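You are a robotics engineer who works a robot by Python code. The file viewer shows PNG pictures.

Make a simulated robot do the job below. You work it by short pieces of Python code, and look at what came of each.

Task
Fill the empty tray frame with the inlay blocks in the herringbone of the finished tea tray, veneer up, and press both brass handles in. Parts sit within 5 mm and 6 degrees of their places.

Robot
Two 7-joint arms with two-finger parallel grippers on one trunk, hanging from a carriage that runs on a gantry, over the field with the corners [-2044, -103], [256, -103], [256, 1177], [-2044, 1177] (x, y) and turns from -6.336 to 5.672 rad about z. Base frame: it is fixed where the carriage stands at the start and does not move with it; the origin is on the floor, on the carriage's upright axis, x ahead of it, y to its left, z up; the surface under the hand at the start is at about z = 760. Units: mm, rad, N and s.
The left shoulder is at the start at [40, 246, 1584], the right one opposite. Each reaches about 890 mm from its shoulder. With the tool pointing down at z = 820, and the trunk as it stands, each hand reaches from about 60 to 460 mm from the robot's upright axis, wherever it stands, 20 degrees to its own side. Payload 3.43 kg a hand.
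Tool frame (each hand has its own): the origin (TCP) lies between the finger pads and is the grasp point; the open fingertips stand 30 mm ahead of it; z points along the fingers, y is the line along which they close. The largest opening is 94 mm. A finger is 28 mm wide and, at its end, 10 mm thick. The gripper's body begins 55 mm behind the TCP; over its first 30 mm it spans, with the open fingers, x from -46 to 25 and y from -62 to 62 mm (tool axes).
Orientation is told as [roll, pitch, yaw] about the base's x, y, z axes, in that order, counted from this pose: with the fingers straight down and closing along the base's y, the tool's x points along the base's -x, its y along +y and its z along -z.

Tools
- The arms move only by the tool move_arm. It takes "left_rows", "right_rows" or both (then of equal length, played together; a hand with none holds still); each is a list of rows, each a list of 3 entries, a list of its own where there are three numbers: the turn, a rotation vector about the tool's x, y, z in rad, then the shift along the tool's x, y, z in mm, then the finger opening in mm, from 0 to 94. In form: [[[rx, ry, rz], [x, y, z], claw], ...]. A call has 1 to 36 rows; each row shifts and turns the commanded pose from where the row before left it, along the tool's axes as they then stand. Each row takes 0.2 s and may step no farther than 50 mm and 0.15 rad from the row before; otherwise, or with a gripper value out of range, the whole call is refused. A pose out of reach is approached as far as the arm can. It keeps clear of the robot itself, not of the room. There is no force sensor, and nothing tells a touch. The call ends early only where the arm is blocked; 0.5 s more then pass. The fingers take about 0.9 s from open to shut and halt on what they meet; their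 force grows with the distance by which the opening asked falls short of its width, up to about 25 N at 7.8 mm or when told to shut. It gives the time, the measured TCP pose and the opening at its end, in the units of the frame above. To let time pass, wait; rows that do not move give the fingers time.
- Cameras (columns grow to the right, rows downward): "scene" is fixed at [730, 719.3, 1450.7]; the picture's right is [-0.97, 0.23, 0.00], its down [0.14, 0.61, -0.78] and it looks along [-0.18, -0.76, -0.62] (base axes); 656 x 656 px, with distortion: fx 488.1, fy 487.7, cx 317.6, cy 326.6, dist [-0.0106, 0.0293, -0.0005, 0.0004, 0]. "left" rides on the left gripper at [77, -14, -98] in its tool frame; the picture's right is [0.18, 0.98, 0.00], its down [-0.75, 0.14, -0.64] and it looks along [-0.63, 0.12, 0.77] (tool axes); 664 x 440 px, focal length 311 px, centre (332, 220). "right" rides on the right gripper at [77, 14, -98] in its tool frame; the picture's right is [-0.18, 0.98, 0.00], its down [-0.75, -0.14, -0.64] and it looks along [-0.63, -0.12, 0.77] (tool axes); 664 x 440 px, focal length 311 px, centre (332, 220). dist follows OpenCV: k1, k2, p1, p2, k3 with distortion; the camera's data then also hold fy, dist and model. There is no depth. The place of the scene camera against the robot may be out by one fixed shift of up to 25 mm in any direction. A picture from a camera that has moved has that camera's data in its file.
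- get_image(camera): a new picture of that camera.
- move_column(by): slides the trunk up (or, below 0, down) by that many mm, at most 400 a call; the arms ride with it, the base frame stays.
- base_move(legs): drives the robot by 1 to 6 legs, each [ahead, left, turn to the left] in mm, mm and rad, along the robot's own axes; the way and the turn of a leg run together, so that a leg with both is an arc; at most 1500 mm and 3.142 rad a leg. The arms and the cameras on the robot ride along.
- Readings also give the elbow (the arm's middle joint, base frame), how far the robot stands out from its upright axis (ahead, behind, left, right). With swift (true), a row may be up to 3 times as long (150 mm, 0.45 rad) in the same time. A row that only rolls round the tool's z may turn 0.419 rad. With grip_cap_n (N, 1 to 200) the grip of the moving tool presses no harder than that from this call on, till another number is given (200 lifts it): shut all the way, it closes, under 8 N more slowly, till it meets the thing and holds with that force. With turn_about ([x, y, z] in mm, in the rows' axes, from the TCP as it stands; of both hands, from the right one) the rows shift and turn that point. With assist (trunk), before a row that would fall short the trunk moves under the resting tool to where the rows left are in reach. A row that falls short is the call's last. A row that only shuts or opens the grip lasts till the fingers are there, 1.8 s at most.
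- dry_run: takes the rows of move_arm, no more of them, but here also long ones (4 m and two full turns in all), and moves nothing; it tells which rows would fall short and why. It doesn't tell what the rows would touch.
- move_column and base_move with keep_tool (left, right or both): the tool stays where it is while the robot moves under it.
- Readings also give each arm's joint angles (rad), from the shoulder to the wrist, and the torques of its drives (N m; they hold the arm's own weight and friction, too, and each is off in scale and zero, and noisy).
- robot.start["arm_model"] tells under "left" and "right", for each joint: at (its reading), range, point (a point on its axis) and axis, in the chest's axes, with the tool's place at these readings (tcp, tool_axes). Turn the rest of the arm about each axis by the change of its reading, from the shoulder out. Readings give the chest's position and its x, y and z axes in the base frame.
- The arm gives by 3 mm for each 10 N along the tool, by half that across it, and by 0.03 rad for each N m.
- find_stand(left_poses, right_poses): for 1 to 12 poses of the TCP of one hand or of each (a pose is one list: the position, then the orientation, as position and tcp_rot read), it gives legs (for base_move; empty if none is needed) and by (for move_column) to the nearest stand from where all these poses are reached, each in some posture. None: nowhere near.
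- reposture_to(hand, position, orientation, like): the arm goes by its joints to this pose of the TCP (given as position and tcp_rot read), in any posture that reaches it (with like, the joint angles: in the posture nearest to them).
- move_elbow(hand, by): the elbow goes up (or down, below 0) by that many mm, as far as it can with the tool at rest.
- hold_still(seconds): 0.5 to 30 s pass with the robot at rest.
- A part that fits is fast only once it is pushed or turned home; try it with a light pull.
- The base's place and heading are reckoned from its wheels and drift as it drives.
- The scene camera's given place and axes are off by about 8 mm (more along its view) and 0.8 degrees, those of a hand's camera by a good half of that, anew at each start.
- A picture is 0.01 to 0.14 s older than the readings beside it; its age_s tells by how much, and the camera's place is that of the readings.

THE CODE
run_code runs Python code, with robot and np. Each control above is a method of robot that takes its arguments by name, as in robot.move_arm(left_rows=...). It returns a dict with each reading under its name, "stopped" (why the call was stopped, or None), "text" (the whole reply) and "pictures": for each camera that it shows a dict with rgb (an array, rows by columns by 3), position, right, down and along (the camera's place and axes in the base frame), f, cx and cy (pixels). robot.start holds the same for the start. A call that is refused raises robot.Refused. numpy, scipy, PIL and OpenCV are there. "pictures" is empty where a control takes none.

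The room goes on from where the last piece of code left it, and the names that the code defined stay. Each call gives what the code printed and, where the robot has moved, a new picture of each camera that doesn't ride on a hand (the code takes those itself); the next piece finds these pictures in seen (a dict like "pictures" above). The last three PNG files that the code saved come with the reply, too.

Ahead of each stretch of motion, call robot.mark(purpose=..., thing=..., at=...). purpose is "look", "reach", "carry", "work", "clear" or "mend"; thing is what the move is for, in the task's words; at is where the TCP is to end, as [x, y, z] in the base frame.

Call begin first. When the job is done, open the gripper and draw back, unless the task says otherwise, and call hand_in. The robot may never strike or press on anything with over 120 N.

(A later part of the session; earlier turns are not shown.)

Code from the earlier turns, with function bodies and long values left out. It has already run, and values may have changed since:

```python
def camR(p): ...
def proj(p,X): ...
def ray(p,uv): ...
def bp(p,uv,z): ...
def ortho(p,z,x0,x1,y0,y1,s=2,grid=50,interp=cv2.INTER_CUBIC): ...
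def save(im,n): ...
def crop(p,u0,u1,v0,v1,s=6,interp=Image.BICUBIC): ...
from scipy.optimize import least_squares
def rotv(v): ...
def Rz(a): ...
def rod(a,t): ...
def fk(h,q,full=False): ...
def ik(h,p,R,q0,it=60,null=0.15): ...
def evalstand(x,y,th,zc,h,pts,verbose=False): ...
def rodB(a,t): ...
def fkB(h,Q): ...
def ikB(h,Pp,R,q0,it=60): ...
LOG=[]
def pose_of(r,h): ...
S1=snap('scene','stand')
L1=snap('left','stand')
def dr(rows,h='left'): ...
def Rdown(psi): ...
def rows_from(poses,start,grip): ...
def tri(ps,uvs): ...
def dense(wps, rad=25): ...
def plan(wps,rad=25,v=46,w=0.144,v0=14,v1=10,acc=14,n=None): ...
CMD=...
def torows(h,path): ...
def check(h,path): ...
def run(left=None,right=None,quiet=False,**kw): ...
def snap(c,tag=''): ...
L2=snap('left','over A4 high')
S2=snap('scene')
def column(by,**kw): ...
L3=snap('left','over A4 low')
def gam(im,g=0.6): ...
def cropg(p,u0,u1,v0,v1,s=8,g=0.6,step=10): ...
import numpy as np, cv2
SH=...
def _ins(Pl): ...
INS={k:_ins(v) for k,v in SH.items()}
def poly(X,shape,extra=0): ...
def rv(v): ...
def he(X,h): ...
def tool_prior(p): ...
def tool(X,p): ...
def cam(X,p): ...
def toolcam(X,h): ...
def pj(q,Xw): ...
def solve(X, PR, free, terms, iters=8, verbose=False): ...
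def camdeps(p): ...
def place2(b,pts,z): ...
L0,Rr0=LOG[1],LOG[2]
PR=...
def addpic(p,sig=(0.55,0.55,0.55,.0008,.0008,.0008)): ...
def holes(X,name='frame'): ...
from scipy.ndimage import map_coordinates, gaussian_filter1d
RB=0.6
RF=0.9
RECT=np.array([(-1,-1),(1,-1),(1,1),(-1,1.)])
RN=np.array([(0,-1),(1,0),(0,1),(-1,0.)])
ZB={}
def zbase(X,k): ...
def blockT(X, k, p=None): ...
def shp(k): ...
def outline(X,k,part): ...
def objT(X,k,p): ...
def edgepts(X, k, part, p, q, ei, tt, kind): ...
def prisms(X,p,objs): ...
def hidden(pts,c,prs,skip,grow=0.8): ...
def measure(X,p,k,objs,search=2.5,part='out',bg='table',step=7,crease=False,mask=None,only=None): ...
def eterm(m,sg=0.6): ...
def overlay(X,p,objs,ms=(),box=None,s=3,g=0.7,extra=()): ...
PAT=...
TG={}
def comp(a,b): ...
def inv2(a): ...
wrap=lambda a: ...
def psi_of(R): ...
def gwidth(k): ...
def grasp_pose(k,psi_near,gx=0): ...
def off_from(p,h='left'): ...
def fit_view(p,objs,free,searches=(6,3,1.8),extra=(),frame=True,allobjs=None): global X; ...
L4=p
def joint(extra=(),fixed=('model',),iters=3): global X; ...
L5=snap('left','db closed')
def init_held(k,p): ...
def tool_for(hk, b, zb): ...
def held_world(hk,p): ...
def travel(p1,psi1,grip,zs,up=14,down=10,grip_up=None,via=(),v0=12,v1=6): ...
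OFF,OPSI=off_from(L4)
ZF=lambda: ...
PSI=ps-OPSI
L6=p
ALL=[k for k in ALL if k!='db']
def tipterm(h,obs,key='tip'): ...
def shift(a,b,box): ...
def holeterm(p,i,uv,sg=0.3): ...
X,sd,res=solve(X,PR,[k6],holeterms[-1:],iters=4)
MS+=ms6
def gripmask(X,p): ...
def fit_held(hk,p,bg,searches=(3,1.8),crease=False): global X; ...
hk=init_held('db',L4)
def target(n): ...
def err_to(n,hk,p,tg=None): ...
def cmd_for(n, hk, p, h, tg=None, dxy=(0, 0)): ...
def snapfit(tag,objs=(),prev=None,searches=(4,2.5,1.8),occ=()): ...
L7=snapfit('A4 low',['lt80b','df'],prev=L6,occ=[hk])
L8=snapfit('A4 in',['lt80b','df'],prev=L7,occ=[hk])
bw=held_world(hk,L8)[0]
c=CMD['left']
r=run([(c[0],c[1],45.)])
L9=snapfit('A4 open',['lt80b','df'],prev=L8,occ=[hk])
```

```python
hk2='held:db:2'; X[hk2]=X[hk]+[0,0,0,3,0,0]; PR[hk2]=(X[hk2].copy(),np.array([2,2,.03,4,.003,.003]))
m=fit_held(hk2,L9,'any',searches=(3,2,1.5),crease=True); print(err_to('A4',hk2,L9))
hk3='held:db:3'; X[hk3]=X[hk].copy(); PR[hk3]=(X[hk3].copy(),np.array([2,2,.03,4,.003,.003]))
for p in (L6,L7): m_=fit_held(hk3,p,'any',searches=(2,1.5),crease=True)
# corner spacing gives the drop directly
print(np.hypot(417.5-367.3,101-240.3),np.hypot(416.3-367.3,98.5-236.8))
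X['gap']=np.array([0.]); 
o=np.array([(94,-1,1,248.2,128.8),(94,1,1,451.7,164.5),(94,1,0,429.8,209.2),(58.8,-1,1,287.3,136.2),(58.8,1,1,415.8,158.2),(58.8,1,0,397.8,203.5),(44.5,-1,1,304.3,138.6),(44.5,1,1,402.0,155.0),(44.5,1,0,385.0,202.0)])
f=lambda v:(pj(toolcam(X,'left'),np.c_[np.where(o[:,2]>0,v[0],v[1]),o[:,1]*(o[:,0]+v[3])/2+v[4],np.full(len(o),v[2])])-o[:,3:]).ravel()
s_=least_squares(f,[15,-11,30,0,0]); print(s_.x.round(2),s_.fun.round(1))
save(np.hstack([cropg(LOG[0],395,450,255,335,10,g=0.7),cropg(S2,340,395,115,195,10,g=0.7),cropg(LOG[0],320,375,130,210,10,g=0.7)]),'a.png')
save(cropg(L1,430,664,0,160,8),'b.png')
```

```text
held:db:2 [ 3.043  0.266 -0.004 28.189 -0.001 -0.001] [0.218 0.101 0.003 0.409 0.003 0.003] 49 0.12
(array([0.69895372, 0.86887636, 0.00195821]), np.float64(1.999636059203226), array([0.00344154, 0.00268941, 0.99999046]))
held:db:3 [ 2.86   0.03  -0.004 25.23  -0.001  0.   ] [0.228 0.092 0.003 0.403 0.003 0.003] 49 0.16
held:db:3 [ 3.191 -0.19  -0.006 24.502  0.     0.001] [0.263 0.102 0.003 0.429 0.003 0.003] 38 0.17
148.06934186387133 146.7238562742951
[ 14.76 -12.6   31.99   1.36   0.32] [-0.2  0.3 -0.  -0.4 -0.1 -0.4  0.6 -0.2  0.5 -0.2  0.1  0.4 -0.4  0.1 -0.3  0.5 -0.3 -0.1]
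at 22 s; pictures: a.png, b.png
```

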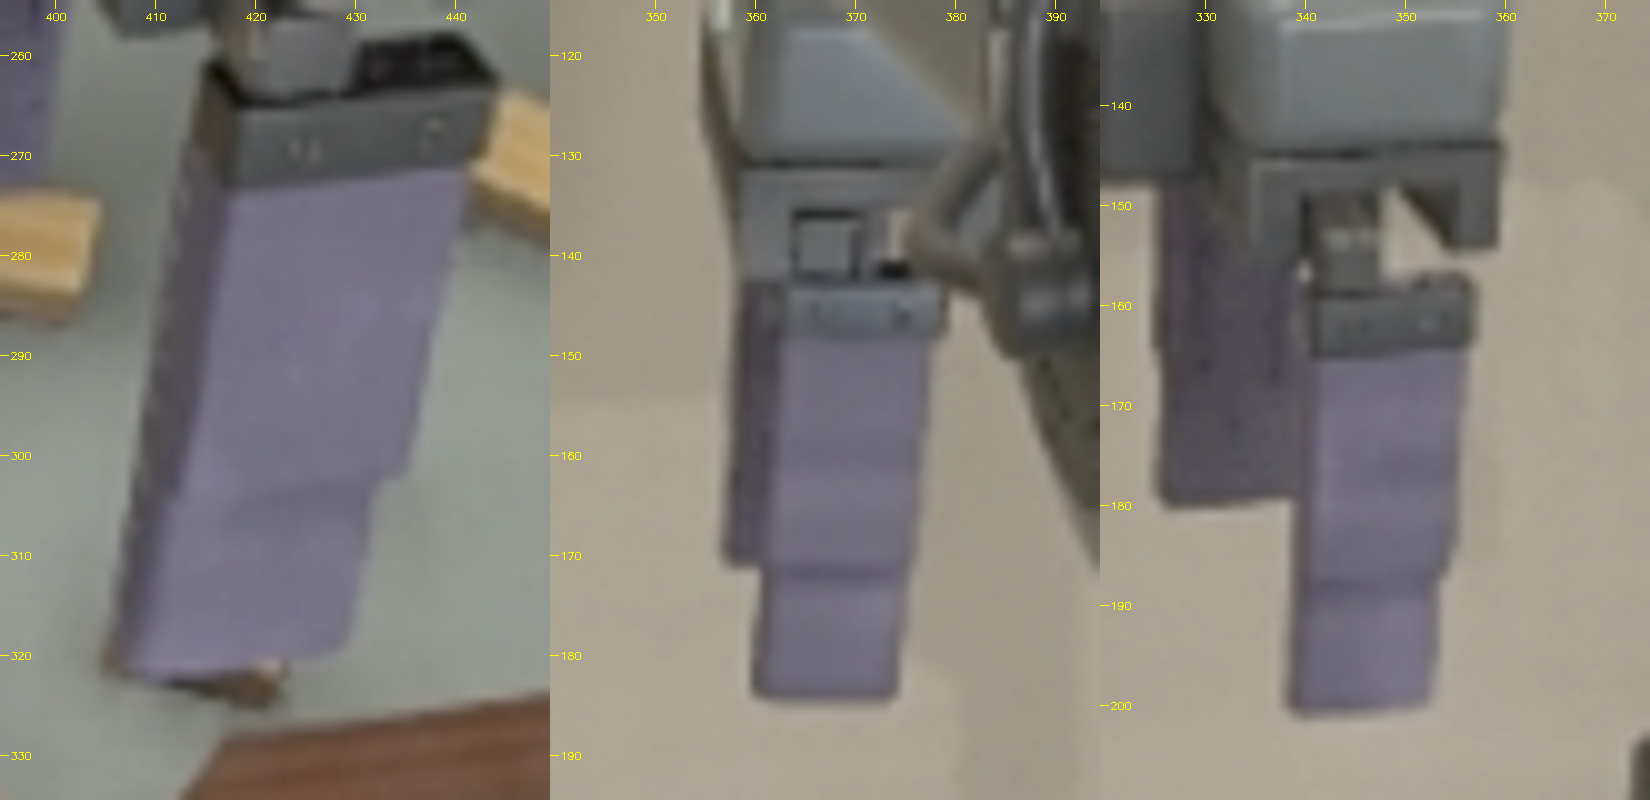

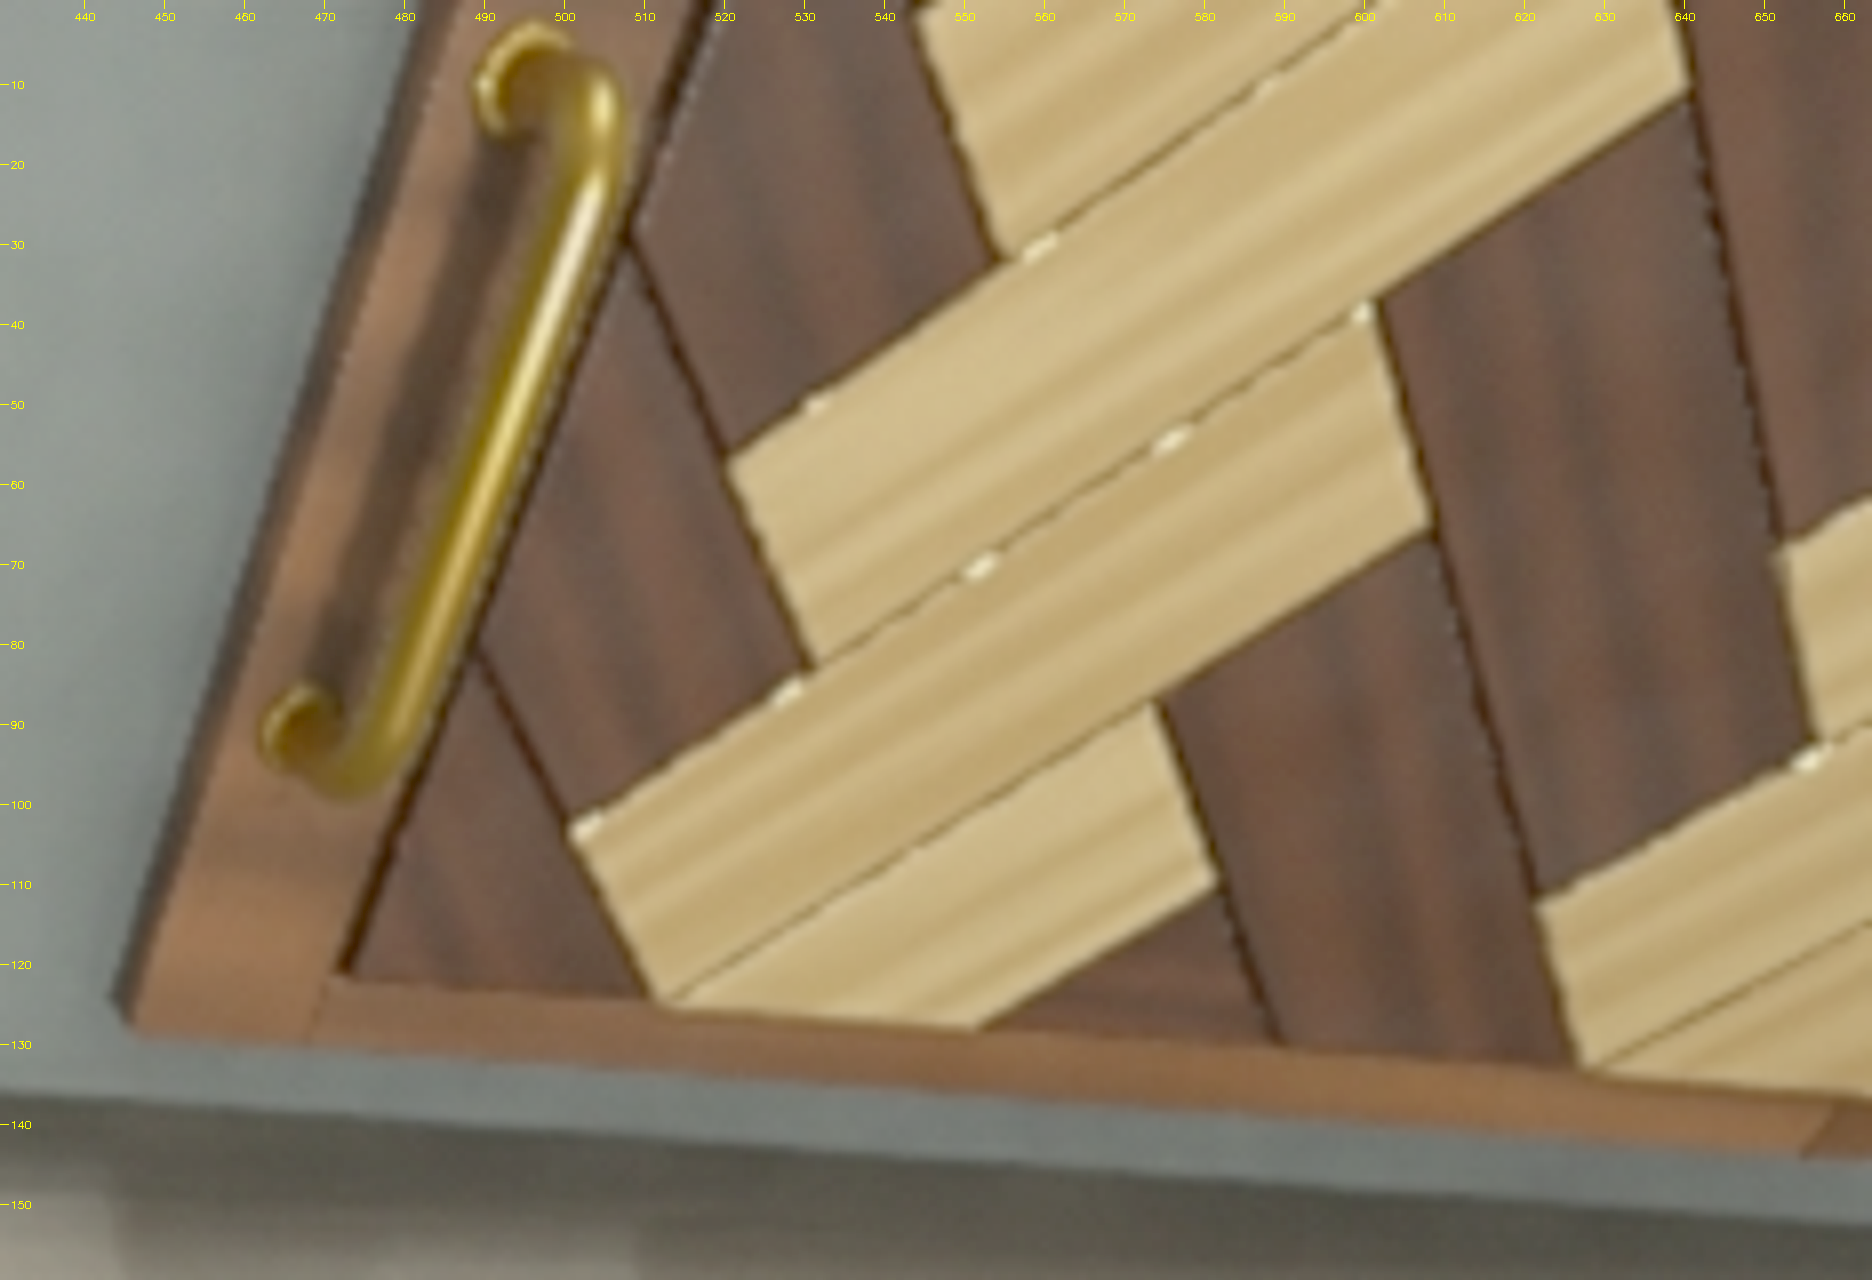

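```python
src4=r'''
X['cs']=np.array([3.4,1.7]); PR['cs']=(np.array([3.4,1.7]),np.array([.5,.5]))
def circ(X,i,ang): 
    c=holes(X)[i]; r,d=X['cs']; return c+np.c_[r*np.cos(ang),r*np.sin(ang),-d*np.ones(len(ang))]
def measure_hole(X,p,i,search=2.5,mask=None):
    q=cam(X,p); c=holes(X)[i]; v=q['position']-c
    if np.hypot(v[0],v[1])>0.95*v[2] or np.linalg.norm(v)>260: return None
    ang=np.arange(12)*np.pi/6; uv=pj(q,circ(X,i,ang)); tg=pj(q,circ(X,i,ang+.01))-uv; tg/=np.linalg.norm(tg,axis=1,keepdims=True)+1e-12; nr=np.c_[-tg[:,1],tg[:,0]]
    nr*=np.sign(((uv-uv.mean(0))*nr).sum(1))[:,None]
    if uv[:,0].min()<5 or uv[:,1].min()<5 or uv[:,0].max()>658 or uv[:,1].max()>434: return None
    if mask is None: mask=gripmask(X,p)
    ui=uv.round().astype(int)
    if mask[ui[:,1],ui[:,0]].any(): return None
    ss=np.arange(-search-2,search+2.01,.25); G=uv[:,None]+nr[:,None]*ss[None,:,None]
    pr=map_coordinates(p['rgb'].astype(np.float32).mean(2),[G[...,1],G[...,0]],order=1,mode='nearest'); gr=gaussian_filter1d(pr,2.2,axis=1,order=1)*4
    gr[:,np.abs(ss)>search]=0; j=gr.argmax(1); g=gr.max(1)>4
    if g.sum()<7: return None
    return dict(p=p,k='hole',i=i,ang=ang[g],uv=(uv+nr*ss[j][:,None])[g],nr=nr[g],kd=np.full(g.sum(),2),ei=np.zeros(g.sum()))
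_eterm=eterm if '_eterm' not in globals() else _eterm
def eterm(m,sg=0.6):
    if m['k']!='hole': return _eterm(m,sg)
    p=m['p']; return (camdeps(p)+['frame','hole','zt','fz','cs'],lambda X:((pj(cam(X,p),circ(X,m['i'],m['ang']))-m['uv'])*m['nr']).sum(1),sg)
def tipterm(h,obs,key='tip'):
    o=np.array(obs,float)
    return (['he_'+h,key,'gap'],lambda X:(pj(toolcam(X,h),np.c_[np.where(o[:,2]>0,X[key][0],X[key][1]),o[:,1]*(o[:,0]+X['gap'][0])/2,np.full(len(o),30.)])-o[:,3:]).ravel(),0.4)
'''
exec(src4)
tipL=tipterm('left',o); PR['gap']=([0.],[2.])
Xsave={k:v.copy() for k,v in X.items()}
# the table picture of this block keeps the old name; the placed one gets a new one
X['db']=grasp0=np.array([429.5,-190.6,-0.173]); ZB.pop('db'); ALL.remove('db')
X,sd,res=solve(X,PR,['db'],[eterm(m) for m in MS if m['k']=='db'],iters=6)
X['p:db']=held_world(hk2,L9)[0]; ZB['p:db']='floor'; ALL.append('p:db')
m9=dict(m); m9['k']='p:db'; keep=m9['kd']>0
for kk in ('ei','tt','kd','uv','nr','off','st'): m9[kk]=m9[kk][keep]
hm=[x for p in (L3,L4,L6,L7,L9) for x in [measure_hole(X,p,1)] if x]
MS0=list(MS); MS=MS0+L7['ms']+L9['ms']+[m9]+hm
for p in (L2,L3,L4,L6,L7,L9): addpic(p,(.8,.8,.8,.0012,.0012,.0012))
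sd,res=joint(iters=8)
def report(res,pics): 
    for p in pics: print(p['idx'],p['tag'],X['pic%d'%p['idx']].round(4),[(m['k'],float(np.sqrt(np.median(r**2)).round(2))) for m,r in zip(MS,res) if m['p'] is p])
report(res,(L2,L3,L4,L6,L7,L9)); print(X['tip'],X['gap'],X['cs'],'tip over rim',tool(X,L9)[0][2]-30-X['zt'][0]-X['fz'][0])
```

```text
s [0.579] [0.05]
zt [759.771] [0.945]
H [10.746] [0.177]
he_left [ 0.981 -7.238 -1.837  0.004 -0.     0.002] [0.43  0.236 0.761 0.001 0.001 0.002]
frame [561.25  -14.373   0.009] [0.565 0.532 0.002]
hole [162.85   44.691] [0.421 0.154]
fz [14.768  7.985] [0.123 0.167]
fin [142.61  85.44] [0.392 0.186]
fout [174.996  99.115] [0.437 0.206]
6 over A4 high [ 0.3649 -0.0172 -0.2177  0.0002 -0.0005  0.0006] [('dt120a', 0.38), ('lfa', 0.28), ('lt120a', 0.57), ('lt80b', 0.22), ('df', 0.59), ('db', 0.14), ('frame', 0.24), ('frame', 0.17)]
8 over A4 low [-0.7651 -0.1254 -0.1587 -0.0003  0.0006 -0.0004] [('dt120a', 0.06), ('lt80b', 0.17), ('df', 0.15), ('db', 0.16), ('frame', 0.09), ('frame', 0.05), ('hole', 0.32)]
9 db grasp [-0.5336 -0.6311  0.0609  0.0005  0.0004 -0.0013] [('db', 0.18), ('df', 0.08), ('dt120a', 0.17), ('frame', 0.13), ('frame', 0.19)]
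11 A4 hover [ 0.0568 -0.2192  0.3425 -0.0006  0.0003  0.0006] [('lt80b', 0.11), ('df', 0.01), ('frame', 0.06), ('frame', 0.14), ('hole', 0.18)]
13 A4 low [-0.1271  0.467   0.3511  0.0003  0.0004 -0.0001] [('lt80b', 0.07), ('df', 0.06), ('frame', 0.05), ('frame', 0.17), ('hole', 0.11)]
15 A4 open [-0.1533  0.5428  0.2217 -0.0002 -0.0001 -0.0006] [('lt80b', 0.08), ('df', 0.08), ('frame', 0.12), ('frame', 0.17), ('p:db', 0.26), ('hole', 0.18)]
[ 15.07832176 -12.2006413 ] [1.03464686] [3.81403484 1.67048384] tip over rim 2.443073408236563
at 22 s; pictures: none, as the robot has not moved
```

```python
def outline(X,k,part):
    if k in ('frame','model'):
        if part=='in': return RECT*X['fin'],-RN,X['fz'][1],X['fz'][0],RF
        return RECT*X['fout'],RN,X['fz'][2],X['fz'][0],RF
    return poly(X,shp(k)),INS[shp(k)][1],0,X['H'][0],RB
X['fz']=np.array([16.5,9.7,1.7]); PR['fz']=(np.array([16.,9.,1.]),np.array([3,3,3.]))
sd,res=joint(iters=8)
report(res,(L2,L3,L4,L6,L7,L9)); print(X['tip'],X['gap'],X['cs'],'tip over rim',tool(X,L9)[0][2]-30-X['zt'][0]-X['fz'][0])
for m,r_ in zip(MS,res):
    if m['p'] is L2 or m['k']=='p:db': print(m['k'],[(int(e),int(kd),float(r_[(m['ei']==e)&(m['kd']==kd)].mean().round(2))) for e,kd in sorted(set(zip(m['ei'],m['kd'])))])
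```

```text
s [0.612] [0.051]
zt [759.66] [0.939]
H [10.939] [0.188]
he_left [ 0.805 -7.377 -1.974  0.004  0.     0.001] [0.433 0.237 0.754 0.001 0.001 0.002]
frame [561.173 -14.371   0.009] [0.564 0.53  0.002]
hole [162.78   44.767] [0.421 0.155]
fz [15.231  8.431  0.75 ] [0.193 0.219 0.243]
fin [142.559  85.402] [0.392 0.186]
fout [174.919  99.11 ] [0.437 0.206]
6 over A4 high [ 0.403   0.0803 -0.1921  0.0003 -0.0006  0.0007] [('dt120a', 0.32), ('lfa', 0.3), ('lt120a', 0.49), ('lt80b', 0.19), ('df', 0.57), ('db', 0.11), ('frame', 0.23), ('frame', 0.15)]
8 over A4 low [-0.6836 -0.0946 -0.2026 -0.0001  0.0006 -0.0001] [('dt120a', 0.06), ('lt80b', 0.13), ('df', 0.17), ('db', 0.15), ('frame', 0.08), ('frame', 0.08), ('hole', 0.3)]
9 db grasp [-0.4469 -0.577   0.0347  0.0008  0.0003 -0.0007] [('db', 0.18), ('df', 0.09), ('dt120a', 0.15), ('frame', 0.13), ('frame', 0.23)]
11 A4 hover [ 0.0768 -0.3031  0.2822 -0.0004  0.      0.0002] [('lt80b', 0.1), ('df', 0.07), ('frame', 0.07), ('frame', 0.13), ('hole', 0.19)]
13 A4 low [-0.1041  0.3914  0.3045  0.0005  0.0001 -0.0004] [('lt80b', 0.06), ('df', 0.1), ('frame', 0.05), ('frame', 0.16), ('hole', 0.12)]
15 A4 open [-0.1342  0.4754  0.2036  0.0001 -0.0003 -0.0008] [('lt80b', 0.08), ('df', 0.1), ('frame', 0.13), ('frame', 0.16), ('p:db', 0.24), ('hole', 0.19)]
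[ 14.89582998 -12.39053075] [1.11227816] [3.80686986 1.67530699] tip over rim 2.0730430450921062
dt120a [(0, 1, 0.37), (2, 0, 0.68), (3, 0, 0.16)]
lfa [(0, 0, 1.69), (1, 1, -0.31), (2, 1, 0.01), (3, 1, -0.27)]
lt120a [(0, 0, 2.16), (1, 1, 0.41), (2, 1, 0.48), (3, 1, -0.06)]
lt80b [(0, 1, -0.17), (1, 0, 1.81), (2, 0, 0.54), (3, 1, 0.07)]
df [(0, 0, 0.59), (1, 0, -0.05), (2, 1, 0.6), (3, 1, 0.27)]
db [(0, 1, 0.16), (1, 0, 0.1), (2, 1, 0.12)]
frame [(0, 1, -0.18), (2, 0, 0.09), (2, 2, -0.53), (3, 0, -0.26)]
frame [(0, 0, 1.36), (2, 1, -0.09), (3, 1, 0.11)]
p:db [(0, 1, -0.26), (1, 2, -0.12), (2, 1, -0.45)]
at 22 s; pictures: none, as the robot has not moved
```

```python
def thin(m,X):
    if m['k']=='hole': return m
    q=cam(X,m['p']); a=pj(q,edgepts(X,m['k'],m['part'],m['p'],q,m['ei'],m['tt'],np.zeros_like(m['kd']))); b=pj(q,edgepts(X,m['k'],m['part'],m['p'],q,m['ei'],m['tt'],np.full_like(m['kd'],2)))
    wd=np.abs(((a-b)*m['nr']).sum(1)); keep=(m['kd']!=0)|(wd>(5 if m['k'][0]=='l' else 3.2))
    if m['p']['cam']=='scene': keep|=(m['kd']==0)&(m['k'][0]!='l')
    m=dict(m)
    for kk in ('ei','tt','kd','uv','nr','off','st'): m[kk]=m[kk][keep]
    return m if keep.any() else None
MSall=list(MS); MS=[x for x in (thin(m,X) for m in MSall if m['k']!='p:db') if x]
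sd,res=joint(iters=8); report(res,(L2,L3,L4,L6,L7,L9)); print('tip over rim',tool(X,L9)[0][2]-30-X['zt'][0]-X['fz'][0])
X['model']=np.array([801,-293,0.052])
for search in (4,2.5,1.8):
    mm=[x for p in (S1,L0,Rr0,L1) for x in [measure(X,p,'model',ALL,search,part='out',step=12)] if x]
    X,sd,res=solve(X,PR,['model'],[eterm(m) for m in mm],iters=4)
print(X['model'],np.median(np.abs(np.concatenate(res))))
def modelpolys(dz): return [place2(comp(X['model'],TG[n]),poly(X,PAT[n][0],0.2),X['zt'][0]+X['fz'][0]+dz) for n in TG if n[0] in 'BD']
save(np.hstack([overlay(X,L0,['model'],box=(0,100,120,275),s=9,extra=modelpolys(dz)) for dz in (4,6.2)]),'a.png')
save(np.hstack([overlay(X,Rr0,['model'],box=(230,380,150,300),s=6,extra=modelpolys(dz)) for dz in (4,6.2)]),'b.png')
```

```text
s [0.575] [0.06]
zt [759.73] [0.966]
H [10.953] [0.211]
he_left [ 0.781 -7.339 -2.049  0.004  0.     0.001] [0.448 0.24  0.756 0.001 0.001 0.002]
frame [560.85  -14.213   0.01 ] [0.591 0.536 0.002]
hole [162.469  44.848] [0.464 0.159]
fz [15.271  8.426  0.789] [0.205 0.233 0.253]
fin [142.266  85.45 ] [0.432 0.194]
fout [174.605  99.22 ] [0.482 0.217]
6 over A4 high [ 0.1689  0.061   0.0201  0.0001 -0.0004 -0.0008] [('dt120a', 0.25), ('lfa', 0.27), ('lt120a', 0.04), ('lt80b', 0.21), ('df', 0.1), ('db', 0.12), ('frame', 0.13), ('frame', 0.07)]
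8 over A4 low [-0.587  -0.1409 -0.104  -0.0002  0.0006  0.0003] [('dt120a', 0.06), ('lt80b', 0.06), ('df', 0.21), ('db', 0.14), ('frame', 0.09), ('frame', 0.07), ('hole', 0.28)]
9 db grasp [-0.3266 -0.609   0.1203  0.0006  0.0003 -0.0003] [('db', 0.17), ('df', 0.14), ('dt120a', 0.17), ('frame', 0.13), ('frame', 0.23)]
11 A4 hover [ 0.1337 -0.3213  0.1833 -0.0006  0.0001  0.0005] [('lt80b', 0.09), ('df', 0.02), ('frame', 0.04), ('frame', 0.12), ('hole', 0.16)]
13 A4 low [-0.0509  0.3709  0.2217  0.0004  0.0001 -0.0002] [('lt80b', 0.05), ('df', 0.08), ('frame', 0.04), ('frame', 0.15), ('hole', 0.09)]
15 A4 open [-0.0914  0.4802  0.2086  0.0001 -0.0002 -0.0003] [('lt80b', 0.05), ('df', 0.04), ('frame', 0.09), ('frame', 0.2), ('hole', 0.18)]
tip over rim 1.9684896299903833
[ 799.84225318 -290.50929682    0.05212589] 0.21815817139664623
at 22 s; pictures: a.png, b.png
```

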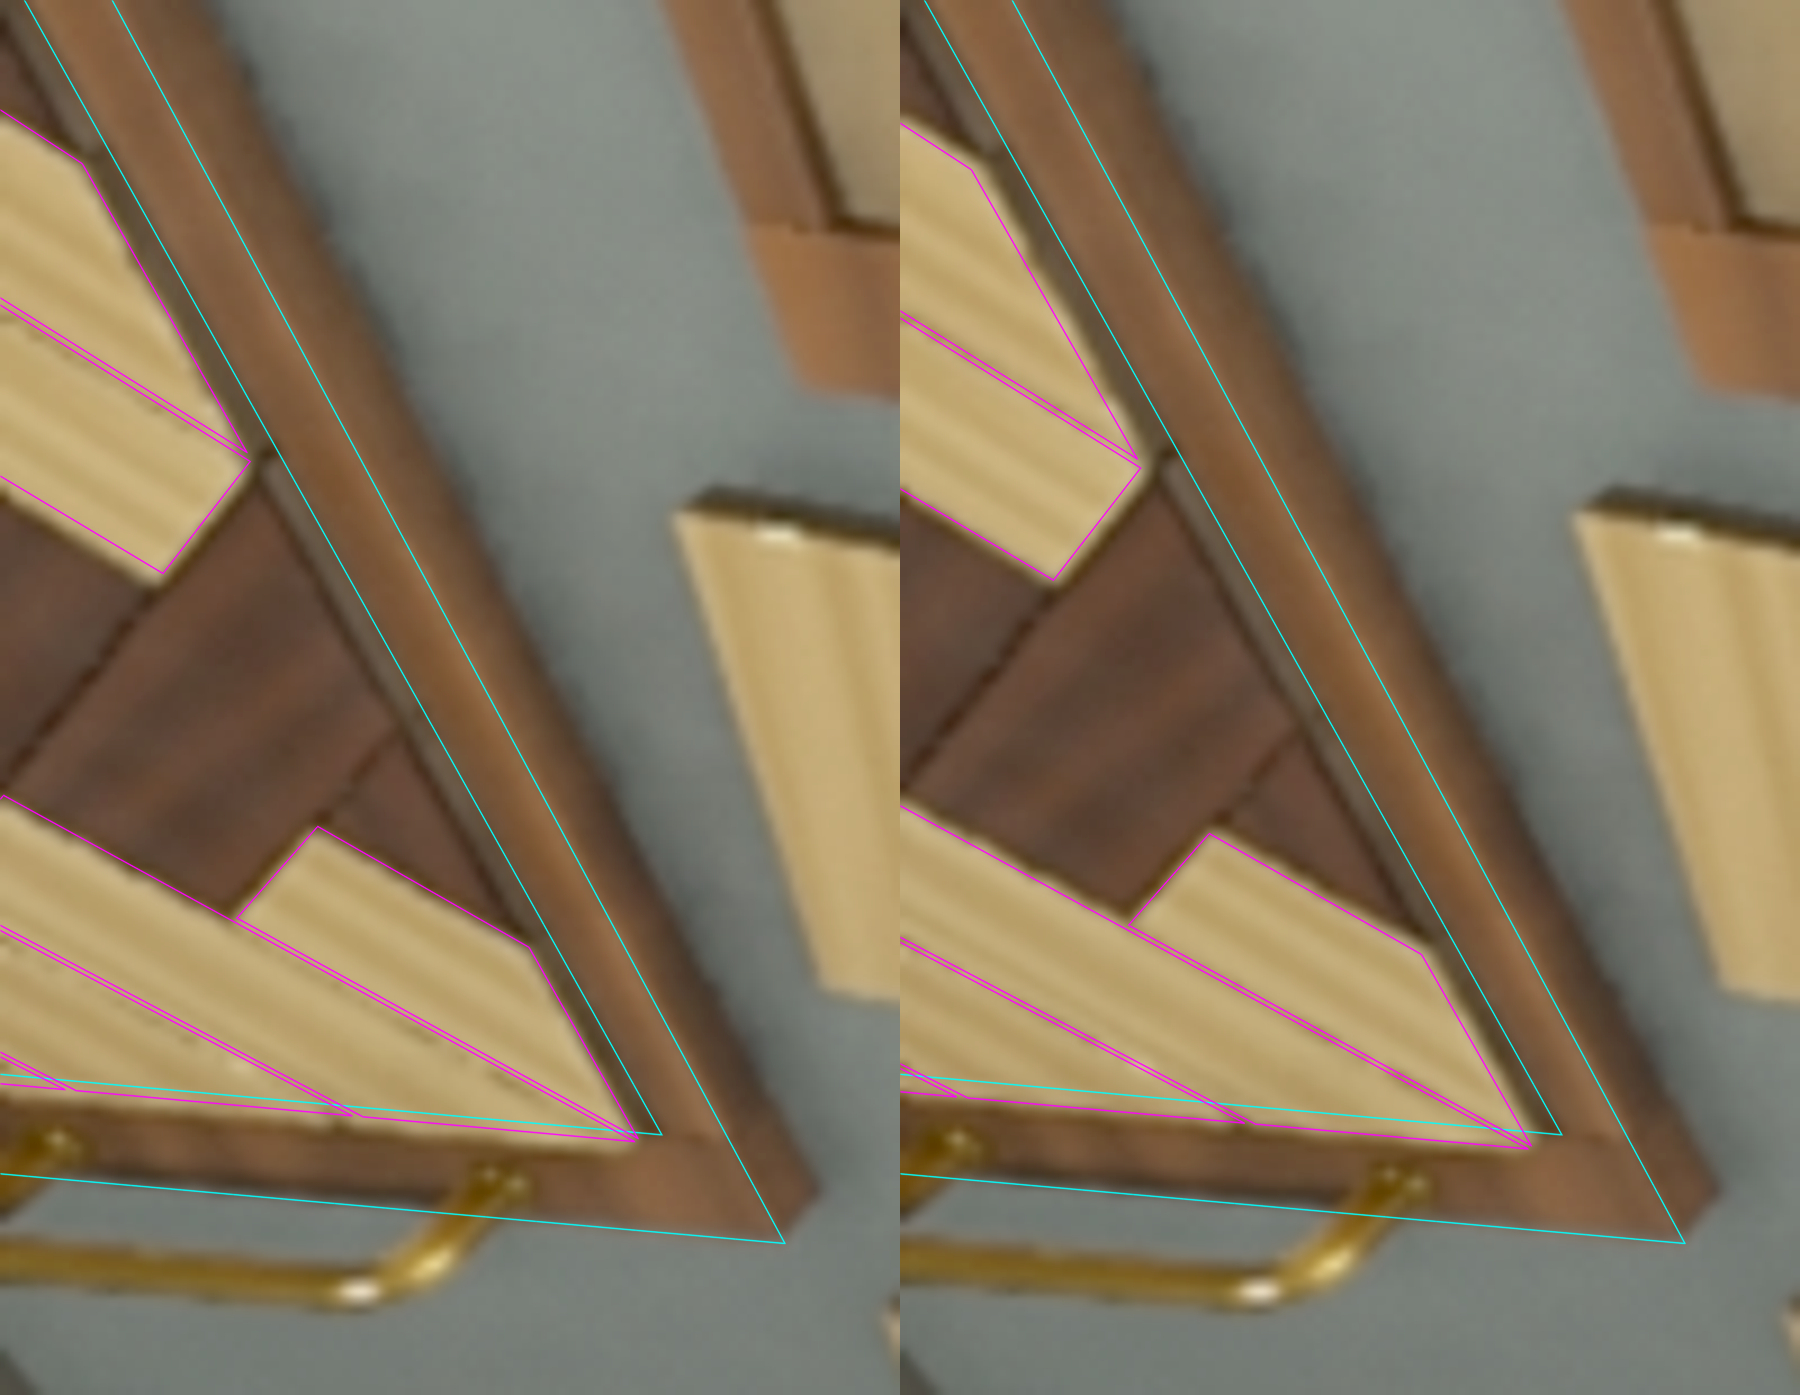

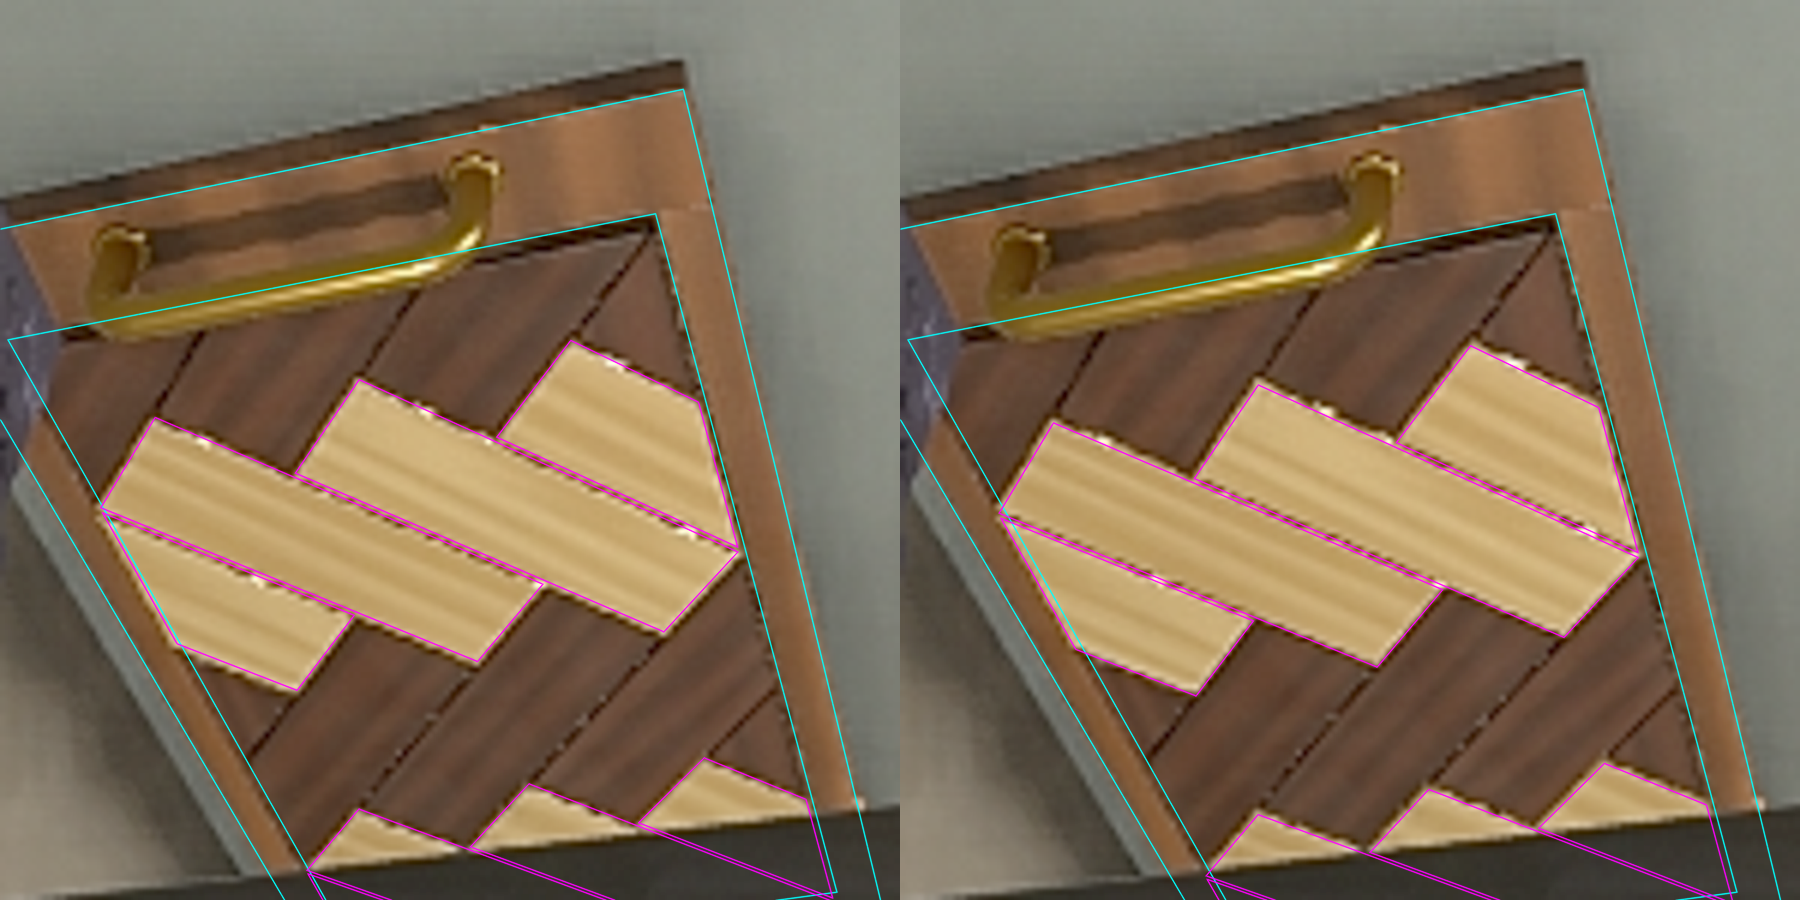

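```python
src5=r'''
TIPZ=32.0; DEPTH=5.4; ZTRAV=836.
X['zp']=np.array([1.1]); PR['zp']=(np.array([1.1]),np.array([.5]))
def zbase(X,k): return X['zt'][0]+(X['fz'][1]+X['zp'][0] if ZB.get(k)=='floor' else 0)
ZF=lambda: X['zt'][0]+X['fz'][1]+X['zp'][0]
def _eterm(m,sg=0.6):
    p,k=m['p'],m['k']
    deps=camdeps(p)+[k,'zt','fz']+(['fin','fout'] if k in('frame','model') else ['w','s','H','zp'])
    def fn(X):
        q=cam(X,p); return ((pj(q,edgepts(X,k,m['part'],p,q,m['ei'],m['tt'],m['kd']))-m['uv'])*m['nr']).sum(1)
    return (deps,fn,sg)
def near(a,ref,per=2*np.pi): return a+per*np.round((ref-a)/per)
def grasp_pose(k,psi_near):
    b=X[k]; wd,ym=gwidth(k); g=comp(b,np.array([0,ym,0])); psi=near(b[2],psi_near,np.pi)
    return np.array([g[0],g[1],X['zt'][0]+X['H'][0]-DEPTH+TIPZ])-Rdown(psi)@[X['tip'].mean(),0,0],psi
def visible(p,k):
    t,R=objT(X,k,p); uv=pj(cam(X,p),np.c_[poly(X,shp(k)),np.full(len(SH[shp(k)]),10.)]@R.T+t)
    return ((uv[:,0]>0)&(uv[:,0]<664)&(uv[:,1]>0)&(uv[:,1]<300)).any()
def fitpic(p,searches,free=(),held=None,placed=True,use_frame=True):
    global X
    mk=gripmask(X,p); kp='pic%d'%p['idx']; occ=ALL+([held] if held else [])
    objs=[k for k in ALL if k not in('frame','model') and visible(p,k) and (placed or ZB.get(k)!='floor')]
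    for it,search in enumerate(searches):
        ms=[]
        for k in objs:
            fl=ZB.get(k)=='floor'
            m=measure(X,p,k,occ,min(search,2.5) if fl else search,mask=mk,bg='any' if fl else 'table',crease=fl)
            m=thin(m,X) if (m and not fl) else m
            if m and len(m['ei'])>=3 and not (fl and search>3): ms.append(m)
        if use_frame:
            for part in('in','out'):
                m=measure(X,p,'frame',occ,search,part=part,mask=mk,step=12,crease=(search<3.5)); m=thin(m,X) if m else m
                if m: ms.append(m)
            ms+=[x for i in range(4) for x in [measure_hole(X,p,i,min(search,3),mk)] if x]
        fr=[k for k in dict.fromkeys(m['k'] for m in ms) if k not in('frame','hole')]
        PRl=dict(PR); PRl.update({k:(P0[k],SD[k]) for k in fr})
        X,sd,res=solve(X,PRl,[kp]+fr,[eterm(m,1.0 if ZB.get(m['k'])=='floor' else 0.6) for m in ms],iters=3)
    p['ms']=ms; p['sd']=sd; p['fitq']=[(m['k'],len(r_),float(np.median(np.abs(r_)).round(2))) for m,r_ in zip(ms,res)]
    return fr,sd
def look(tag,prev=None,searches=(6,3,1.8),held=None,quiet=False,**kw):
    p=snap('left',tag); addpic(p,(.8,.8,.55,.001,.001,.0012)); k='pic%d'%p['idx']
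    if prev is not None: X[k][:3]=tool(X,prev)[0]+p['cmd']['left'][0]-prev['cmd']['left'][0]-tool_prior(p)[0]; X[k][2]=0.5*X[k][2]
    fr,sd=fitpic(p,searches,held=held,**kw)
    for o in fr: P0[o]=X[o].copy(); SD[o]=np.maximum(np.minimum(sd[o],SD[o]),[.35,.35,.006] if ZB.get(o)=='floor' else [.5,.5,.004])
    if not quiet: print(tag,'pic',X[k][:3].round(2),X[k][3:].round(4),'sd',sd[k][:3].round(2),'off',off_from(p)[0].round(2),p['fitq'])
    return p
def reach(k,psi_near,hover=24,via=(),thing='inlay block'):
    global PSI
    g,psi=grasp_pose(k,psi_near); wd=gwidth(k)[0]
    robot.mark(purpose='reach',thing=thing,at=[float(v) for v in g])
    run(travel(g+[0,0,hover]-OFF,psi,wd+17,ZTRAV,via=via,v1=10)); PSI=psi
    b0=X[k].copy(); p=look(k+' hover',searches=(9,5,2.5,1.8)); print('block moved in the fit by',(X[k]-b0).round(3)); return p
def grasp_err(k,p):
    g,psi=grasp_pose(k,PSI); t,R=tool(X,p); return g-t,wrap(psi-psi_of(R))
def descend(k,p):
    global PSI
    d,da=grasp_err(k,p); c=CMD['left']; tp=c[0]+d; Rg=Rz(da)@c[1]; wd=gwidth(k)[0]+13
    run(plan([c,(tp+[0,0,10],Rg,wd),(tp,Rg,wd)],rad=6,v0=10,v1=4,acc=6)); PSI+=da
    q=look(k+' grasp',prev=p,searches=(3,1.8)); d,da=grasp_err(k,q); print('grasp error',d.round(2),round(da,4)); return q
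def show(p,objs,box=(130,600,0,300),s=4,name='b.png',g=0.6): save(overlay(X,p,objs,p.get('ms',()),box=box,s=s,g=g),name)
'''
exec(src5)
X['p:db']=np.array([0,0,0.]); X[hk2]=X[hk2]+[0,0,0,-1.7,0,0]; PR[hk2]=(X[hk2].copy(),np.array([2,2,.03,4,.003,.003]))
m=fit_held(hk2,L9,'any',searches=(2,1.5),crease=True); print(err_to('A4',hk2,L9)); X['p:db']=held_world(hk2,L9)[0]
P0={k:X[k].copy() for k in ALL}; SD={k:np.array([2.5,2.5,.03]) for k in ALL}
for k in ('df','lt80b','dt120a','lfa'): SD[k]=np.array([.5,.5,.004])
SD['p:db']=np.array([.35,.35,.006])
OFF=np.array([-1.5,2.0,0.4]); PSI=psi_of(CMD['left'][1])
g,psi=grasp_pose('dt80b',0); print(g,psi,check('left',travel(g+[0,0,24]-OFF,psi,56,ZTRAV)))
ph=reach('dt80b',0,thing='inlay block (dark short trapezoid)')
show(ph,[k for k in ALL if k not in('frame','model')],box=(0,664,0,330),s=3)
```

```text
held:db:2 [ 2.681  0.094 -0.004 27.045 -0.001 -0.002] [0.219 0.102 0.003 0.41  0.003 0.003] 49 0.11
(array([1.23760263, 0.42653911, 0.00145358]), np.float64(-0.2807835923371158), array([0.00241901, 0.00286391, 0.99999297]))
[1009.45893203  -71.57522983  797.28273859] -0.002693729917401022 every row is in reach
left t 25.6 n 16 cmd [1011.   -73.6  820.9] d [-2.6  0.7  1.5] drot [ 0.001 -0.002  0.004] w 55.3 q [0.255, 0.503, 1.131, 0.923, 0.33, -1.477, 0.113] chest [253.6, 206.3, 1345.4] {"left joints allow a turn about the tool's z of": [5.76, -4.712]}
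dt80b hover pic [ 0.77  0.09 -0.39] [ 0.0001  0.0001 -0.0001] sd [0.65 0.65 0.28] off [-1.34  0.97  0.18] [('lb', 22, 0.04), ('dt80a', 28, 0.07), ('dsc', 15, 0.1), ('dt80b', 44, 0.16), ('lt80c', 31, 0.14)]
block moved in the fit by [-1.372 -0.076  0.004]
at 26 s; pictures: scene, b.png
```

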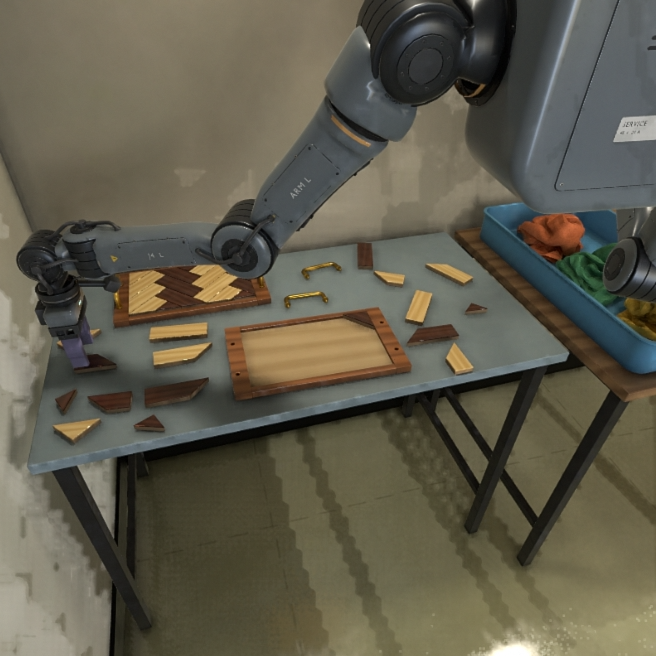

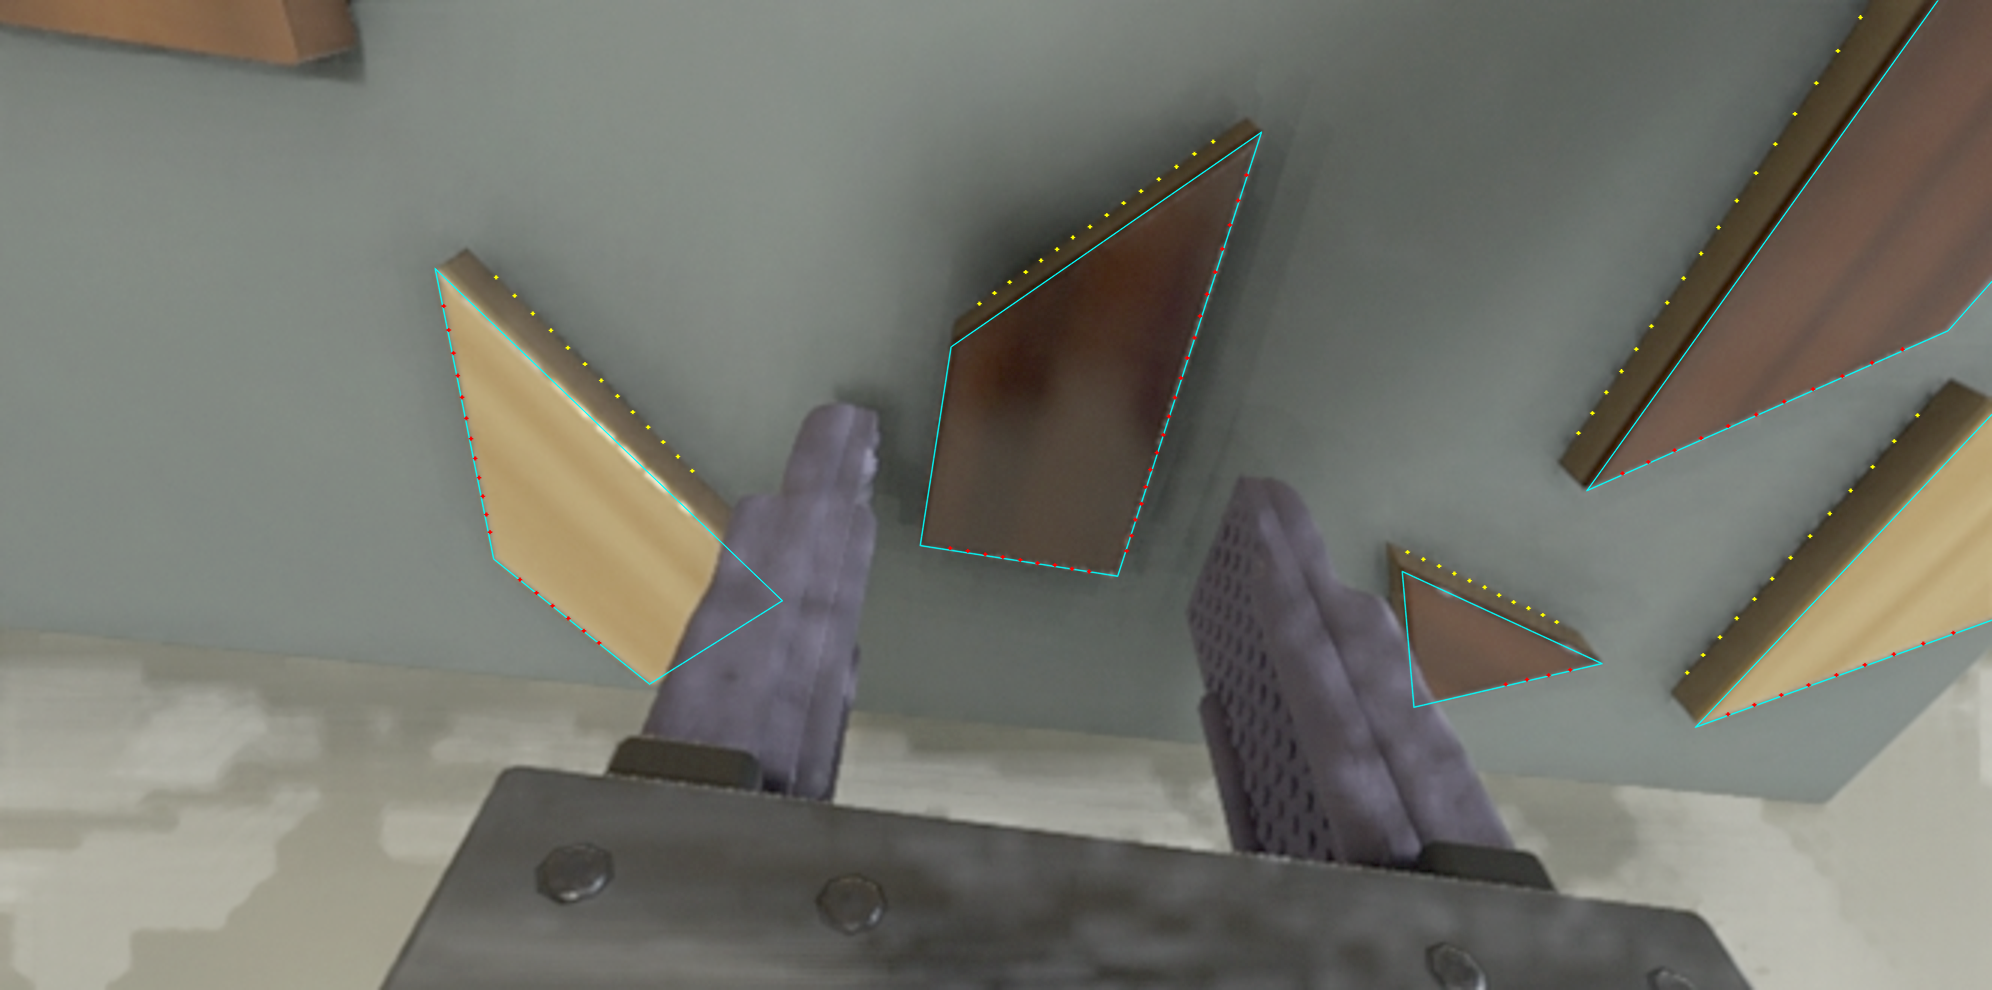

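```python
src6=r'''
def close_on(k,pg,squeeze=4.2):
    c=CMD['left']; r=run([(c[0],c[1],gwidth(k)[0]-squeeze)]); hk=init_held(k,pg)
    p=snap('left',k+' closed'); addpic(p); print('prior',X[hk].round(3)); m=fit_held(hk,p,'table'); p['ms']=[m]
    X[hk][2]=0.5*(X[hk][2]+PR[hk][0][2]); X[hk][4:]=0
    ALL.remove(k); return hk,p
def carry(k,n,hk,psi_near,via=(),thing='inlay block',dxy=(0.8,0),h=15):
    global PSI
    tb=comp(X['frame'],target(n)+[dxy[0],dxy[1],0])
    if shp(k)=='full':
        if abs(wrap(tool_for(hk,tb,0)[1]-psi_near))>np.pi/2: TG[n][2]+=np.pi; tb[2]+=np.pi
    tp,ps=tool_for(hk,tb,ZF()+h); ps=near(ps,psi_near)
    robot.mark(purpose='carry',thing=thing,at=[float(tp[0]),float(tp[1]),float(tp[2]-9)])
    run(travel(tp-OFFP,ps,CMD['left'][2],ZTRAV,via=via)); PSI=ps
    p=look(n+' hover',held=hk,searches=(6,3,1.8))
    keep=X[hk].copy(); PRk=PR[hk]; PR[hk]=(keep.copy(),np.array([1.5,.6,.02,.5,.02,.02])); m=fit_held(hk,p,'any',searches=(2.5,1.6),crease=True); p['ms'].append(m)
    print('in-hand change since closing',(X[hk]-keep).round(3)); p['hfit']=X[hk].copy(); X[hk]=keep; PR[hk]=PRk
    print('error to place',err_to(n,hk,p)); print('gaps there',gaps(k,target(n)))
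    return p
def fpoly(k,b): return place2(b,poly(X,shp(k)),0)[:,:2]
def sep(A,B):
    best=-1e9
    for Pq,Q in((A,B),(B,A)):
        e=np.roll(Pq,-1,0)-Pq; n=np.c_[e[:,1],-e[:,0]]/np.linalg.norm(e,axis=1)[:,None]
        best=max(best,((Q[None]-Pq[:,None])*n[:,None]).sum(2).min(1).max())
    return best
def inframe(k): return comp(inv2(X['frame']),X[k])
def gaps(k,b,lim=4):
    A=fpoly(k,b); out={}
    for o in ALL:
        if ZB.get(o)=='floor' and o!=k: out[SLOT[o]]=sep(A,fpoly(o,inframe(o)))
    ix,iy=X['fin']; out.update({'-x':A[:,0].min()+ix,'+x':ix-A[:,0].max(),'-y':A[:,1].min()+iy,'+y':iy-A[:,1].max()})
    return {o:round(float(v),2) for o,v in out.items() if v<lim}
SLOT={'p:db':'A4'}; OFFP=np.array([-1.9,2.0,0.5])
'''
exec(src6)
pg=descend('dt80b',ph)
if np.abs(grasp_err('dt80b',pg)[0][2])<0.8:
    hk,pc=close_on('dt80b',pg)
    show(pc,[hk],box=(230,500,20,260),s=5,name='a.png')
    pp=carry('dt80b','A3',hk,np.radians(-44),thing='inlay block (dark short trapezoid)')
    show(pp,[hk,'p:db','frame'])
```

```text
left t 26.7 n 3 cmd [1009.4  -72.6  797.1] d [-0.3  0.  -0.3] drot [ 0.001 -0.002  0.003] w 52.3 q [0.271, 0.513, 1.152, 0.829, 0.307, -1.393, 0.119] chest [253.7, 206.3, 1345.4] {"left joints allow a turn about the tool's z of": [4.712, -4.538]}
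dt80b grasp pic [ 0.09  0.47 -0.44] [0.0003 0.0002 0.0001] sd [0.32 0.33 0.2 ] off [-0.47  1.14 -0.72] [('lb', 18, 0.1), ('dt80a', 28, 0.05), ('dsc', 16, 0.06), ('dt80b', 51, 0.18), ('lt80c', 33, 0.13)]
grasp error [-0.87 -0.25  0.9 ] -0.0036
at 27 s; pictures: scene
```

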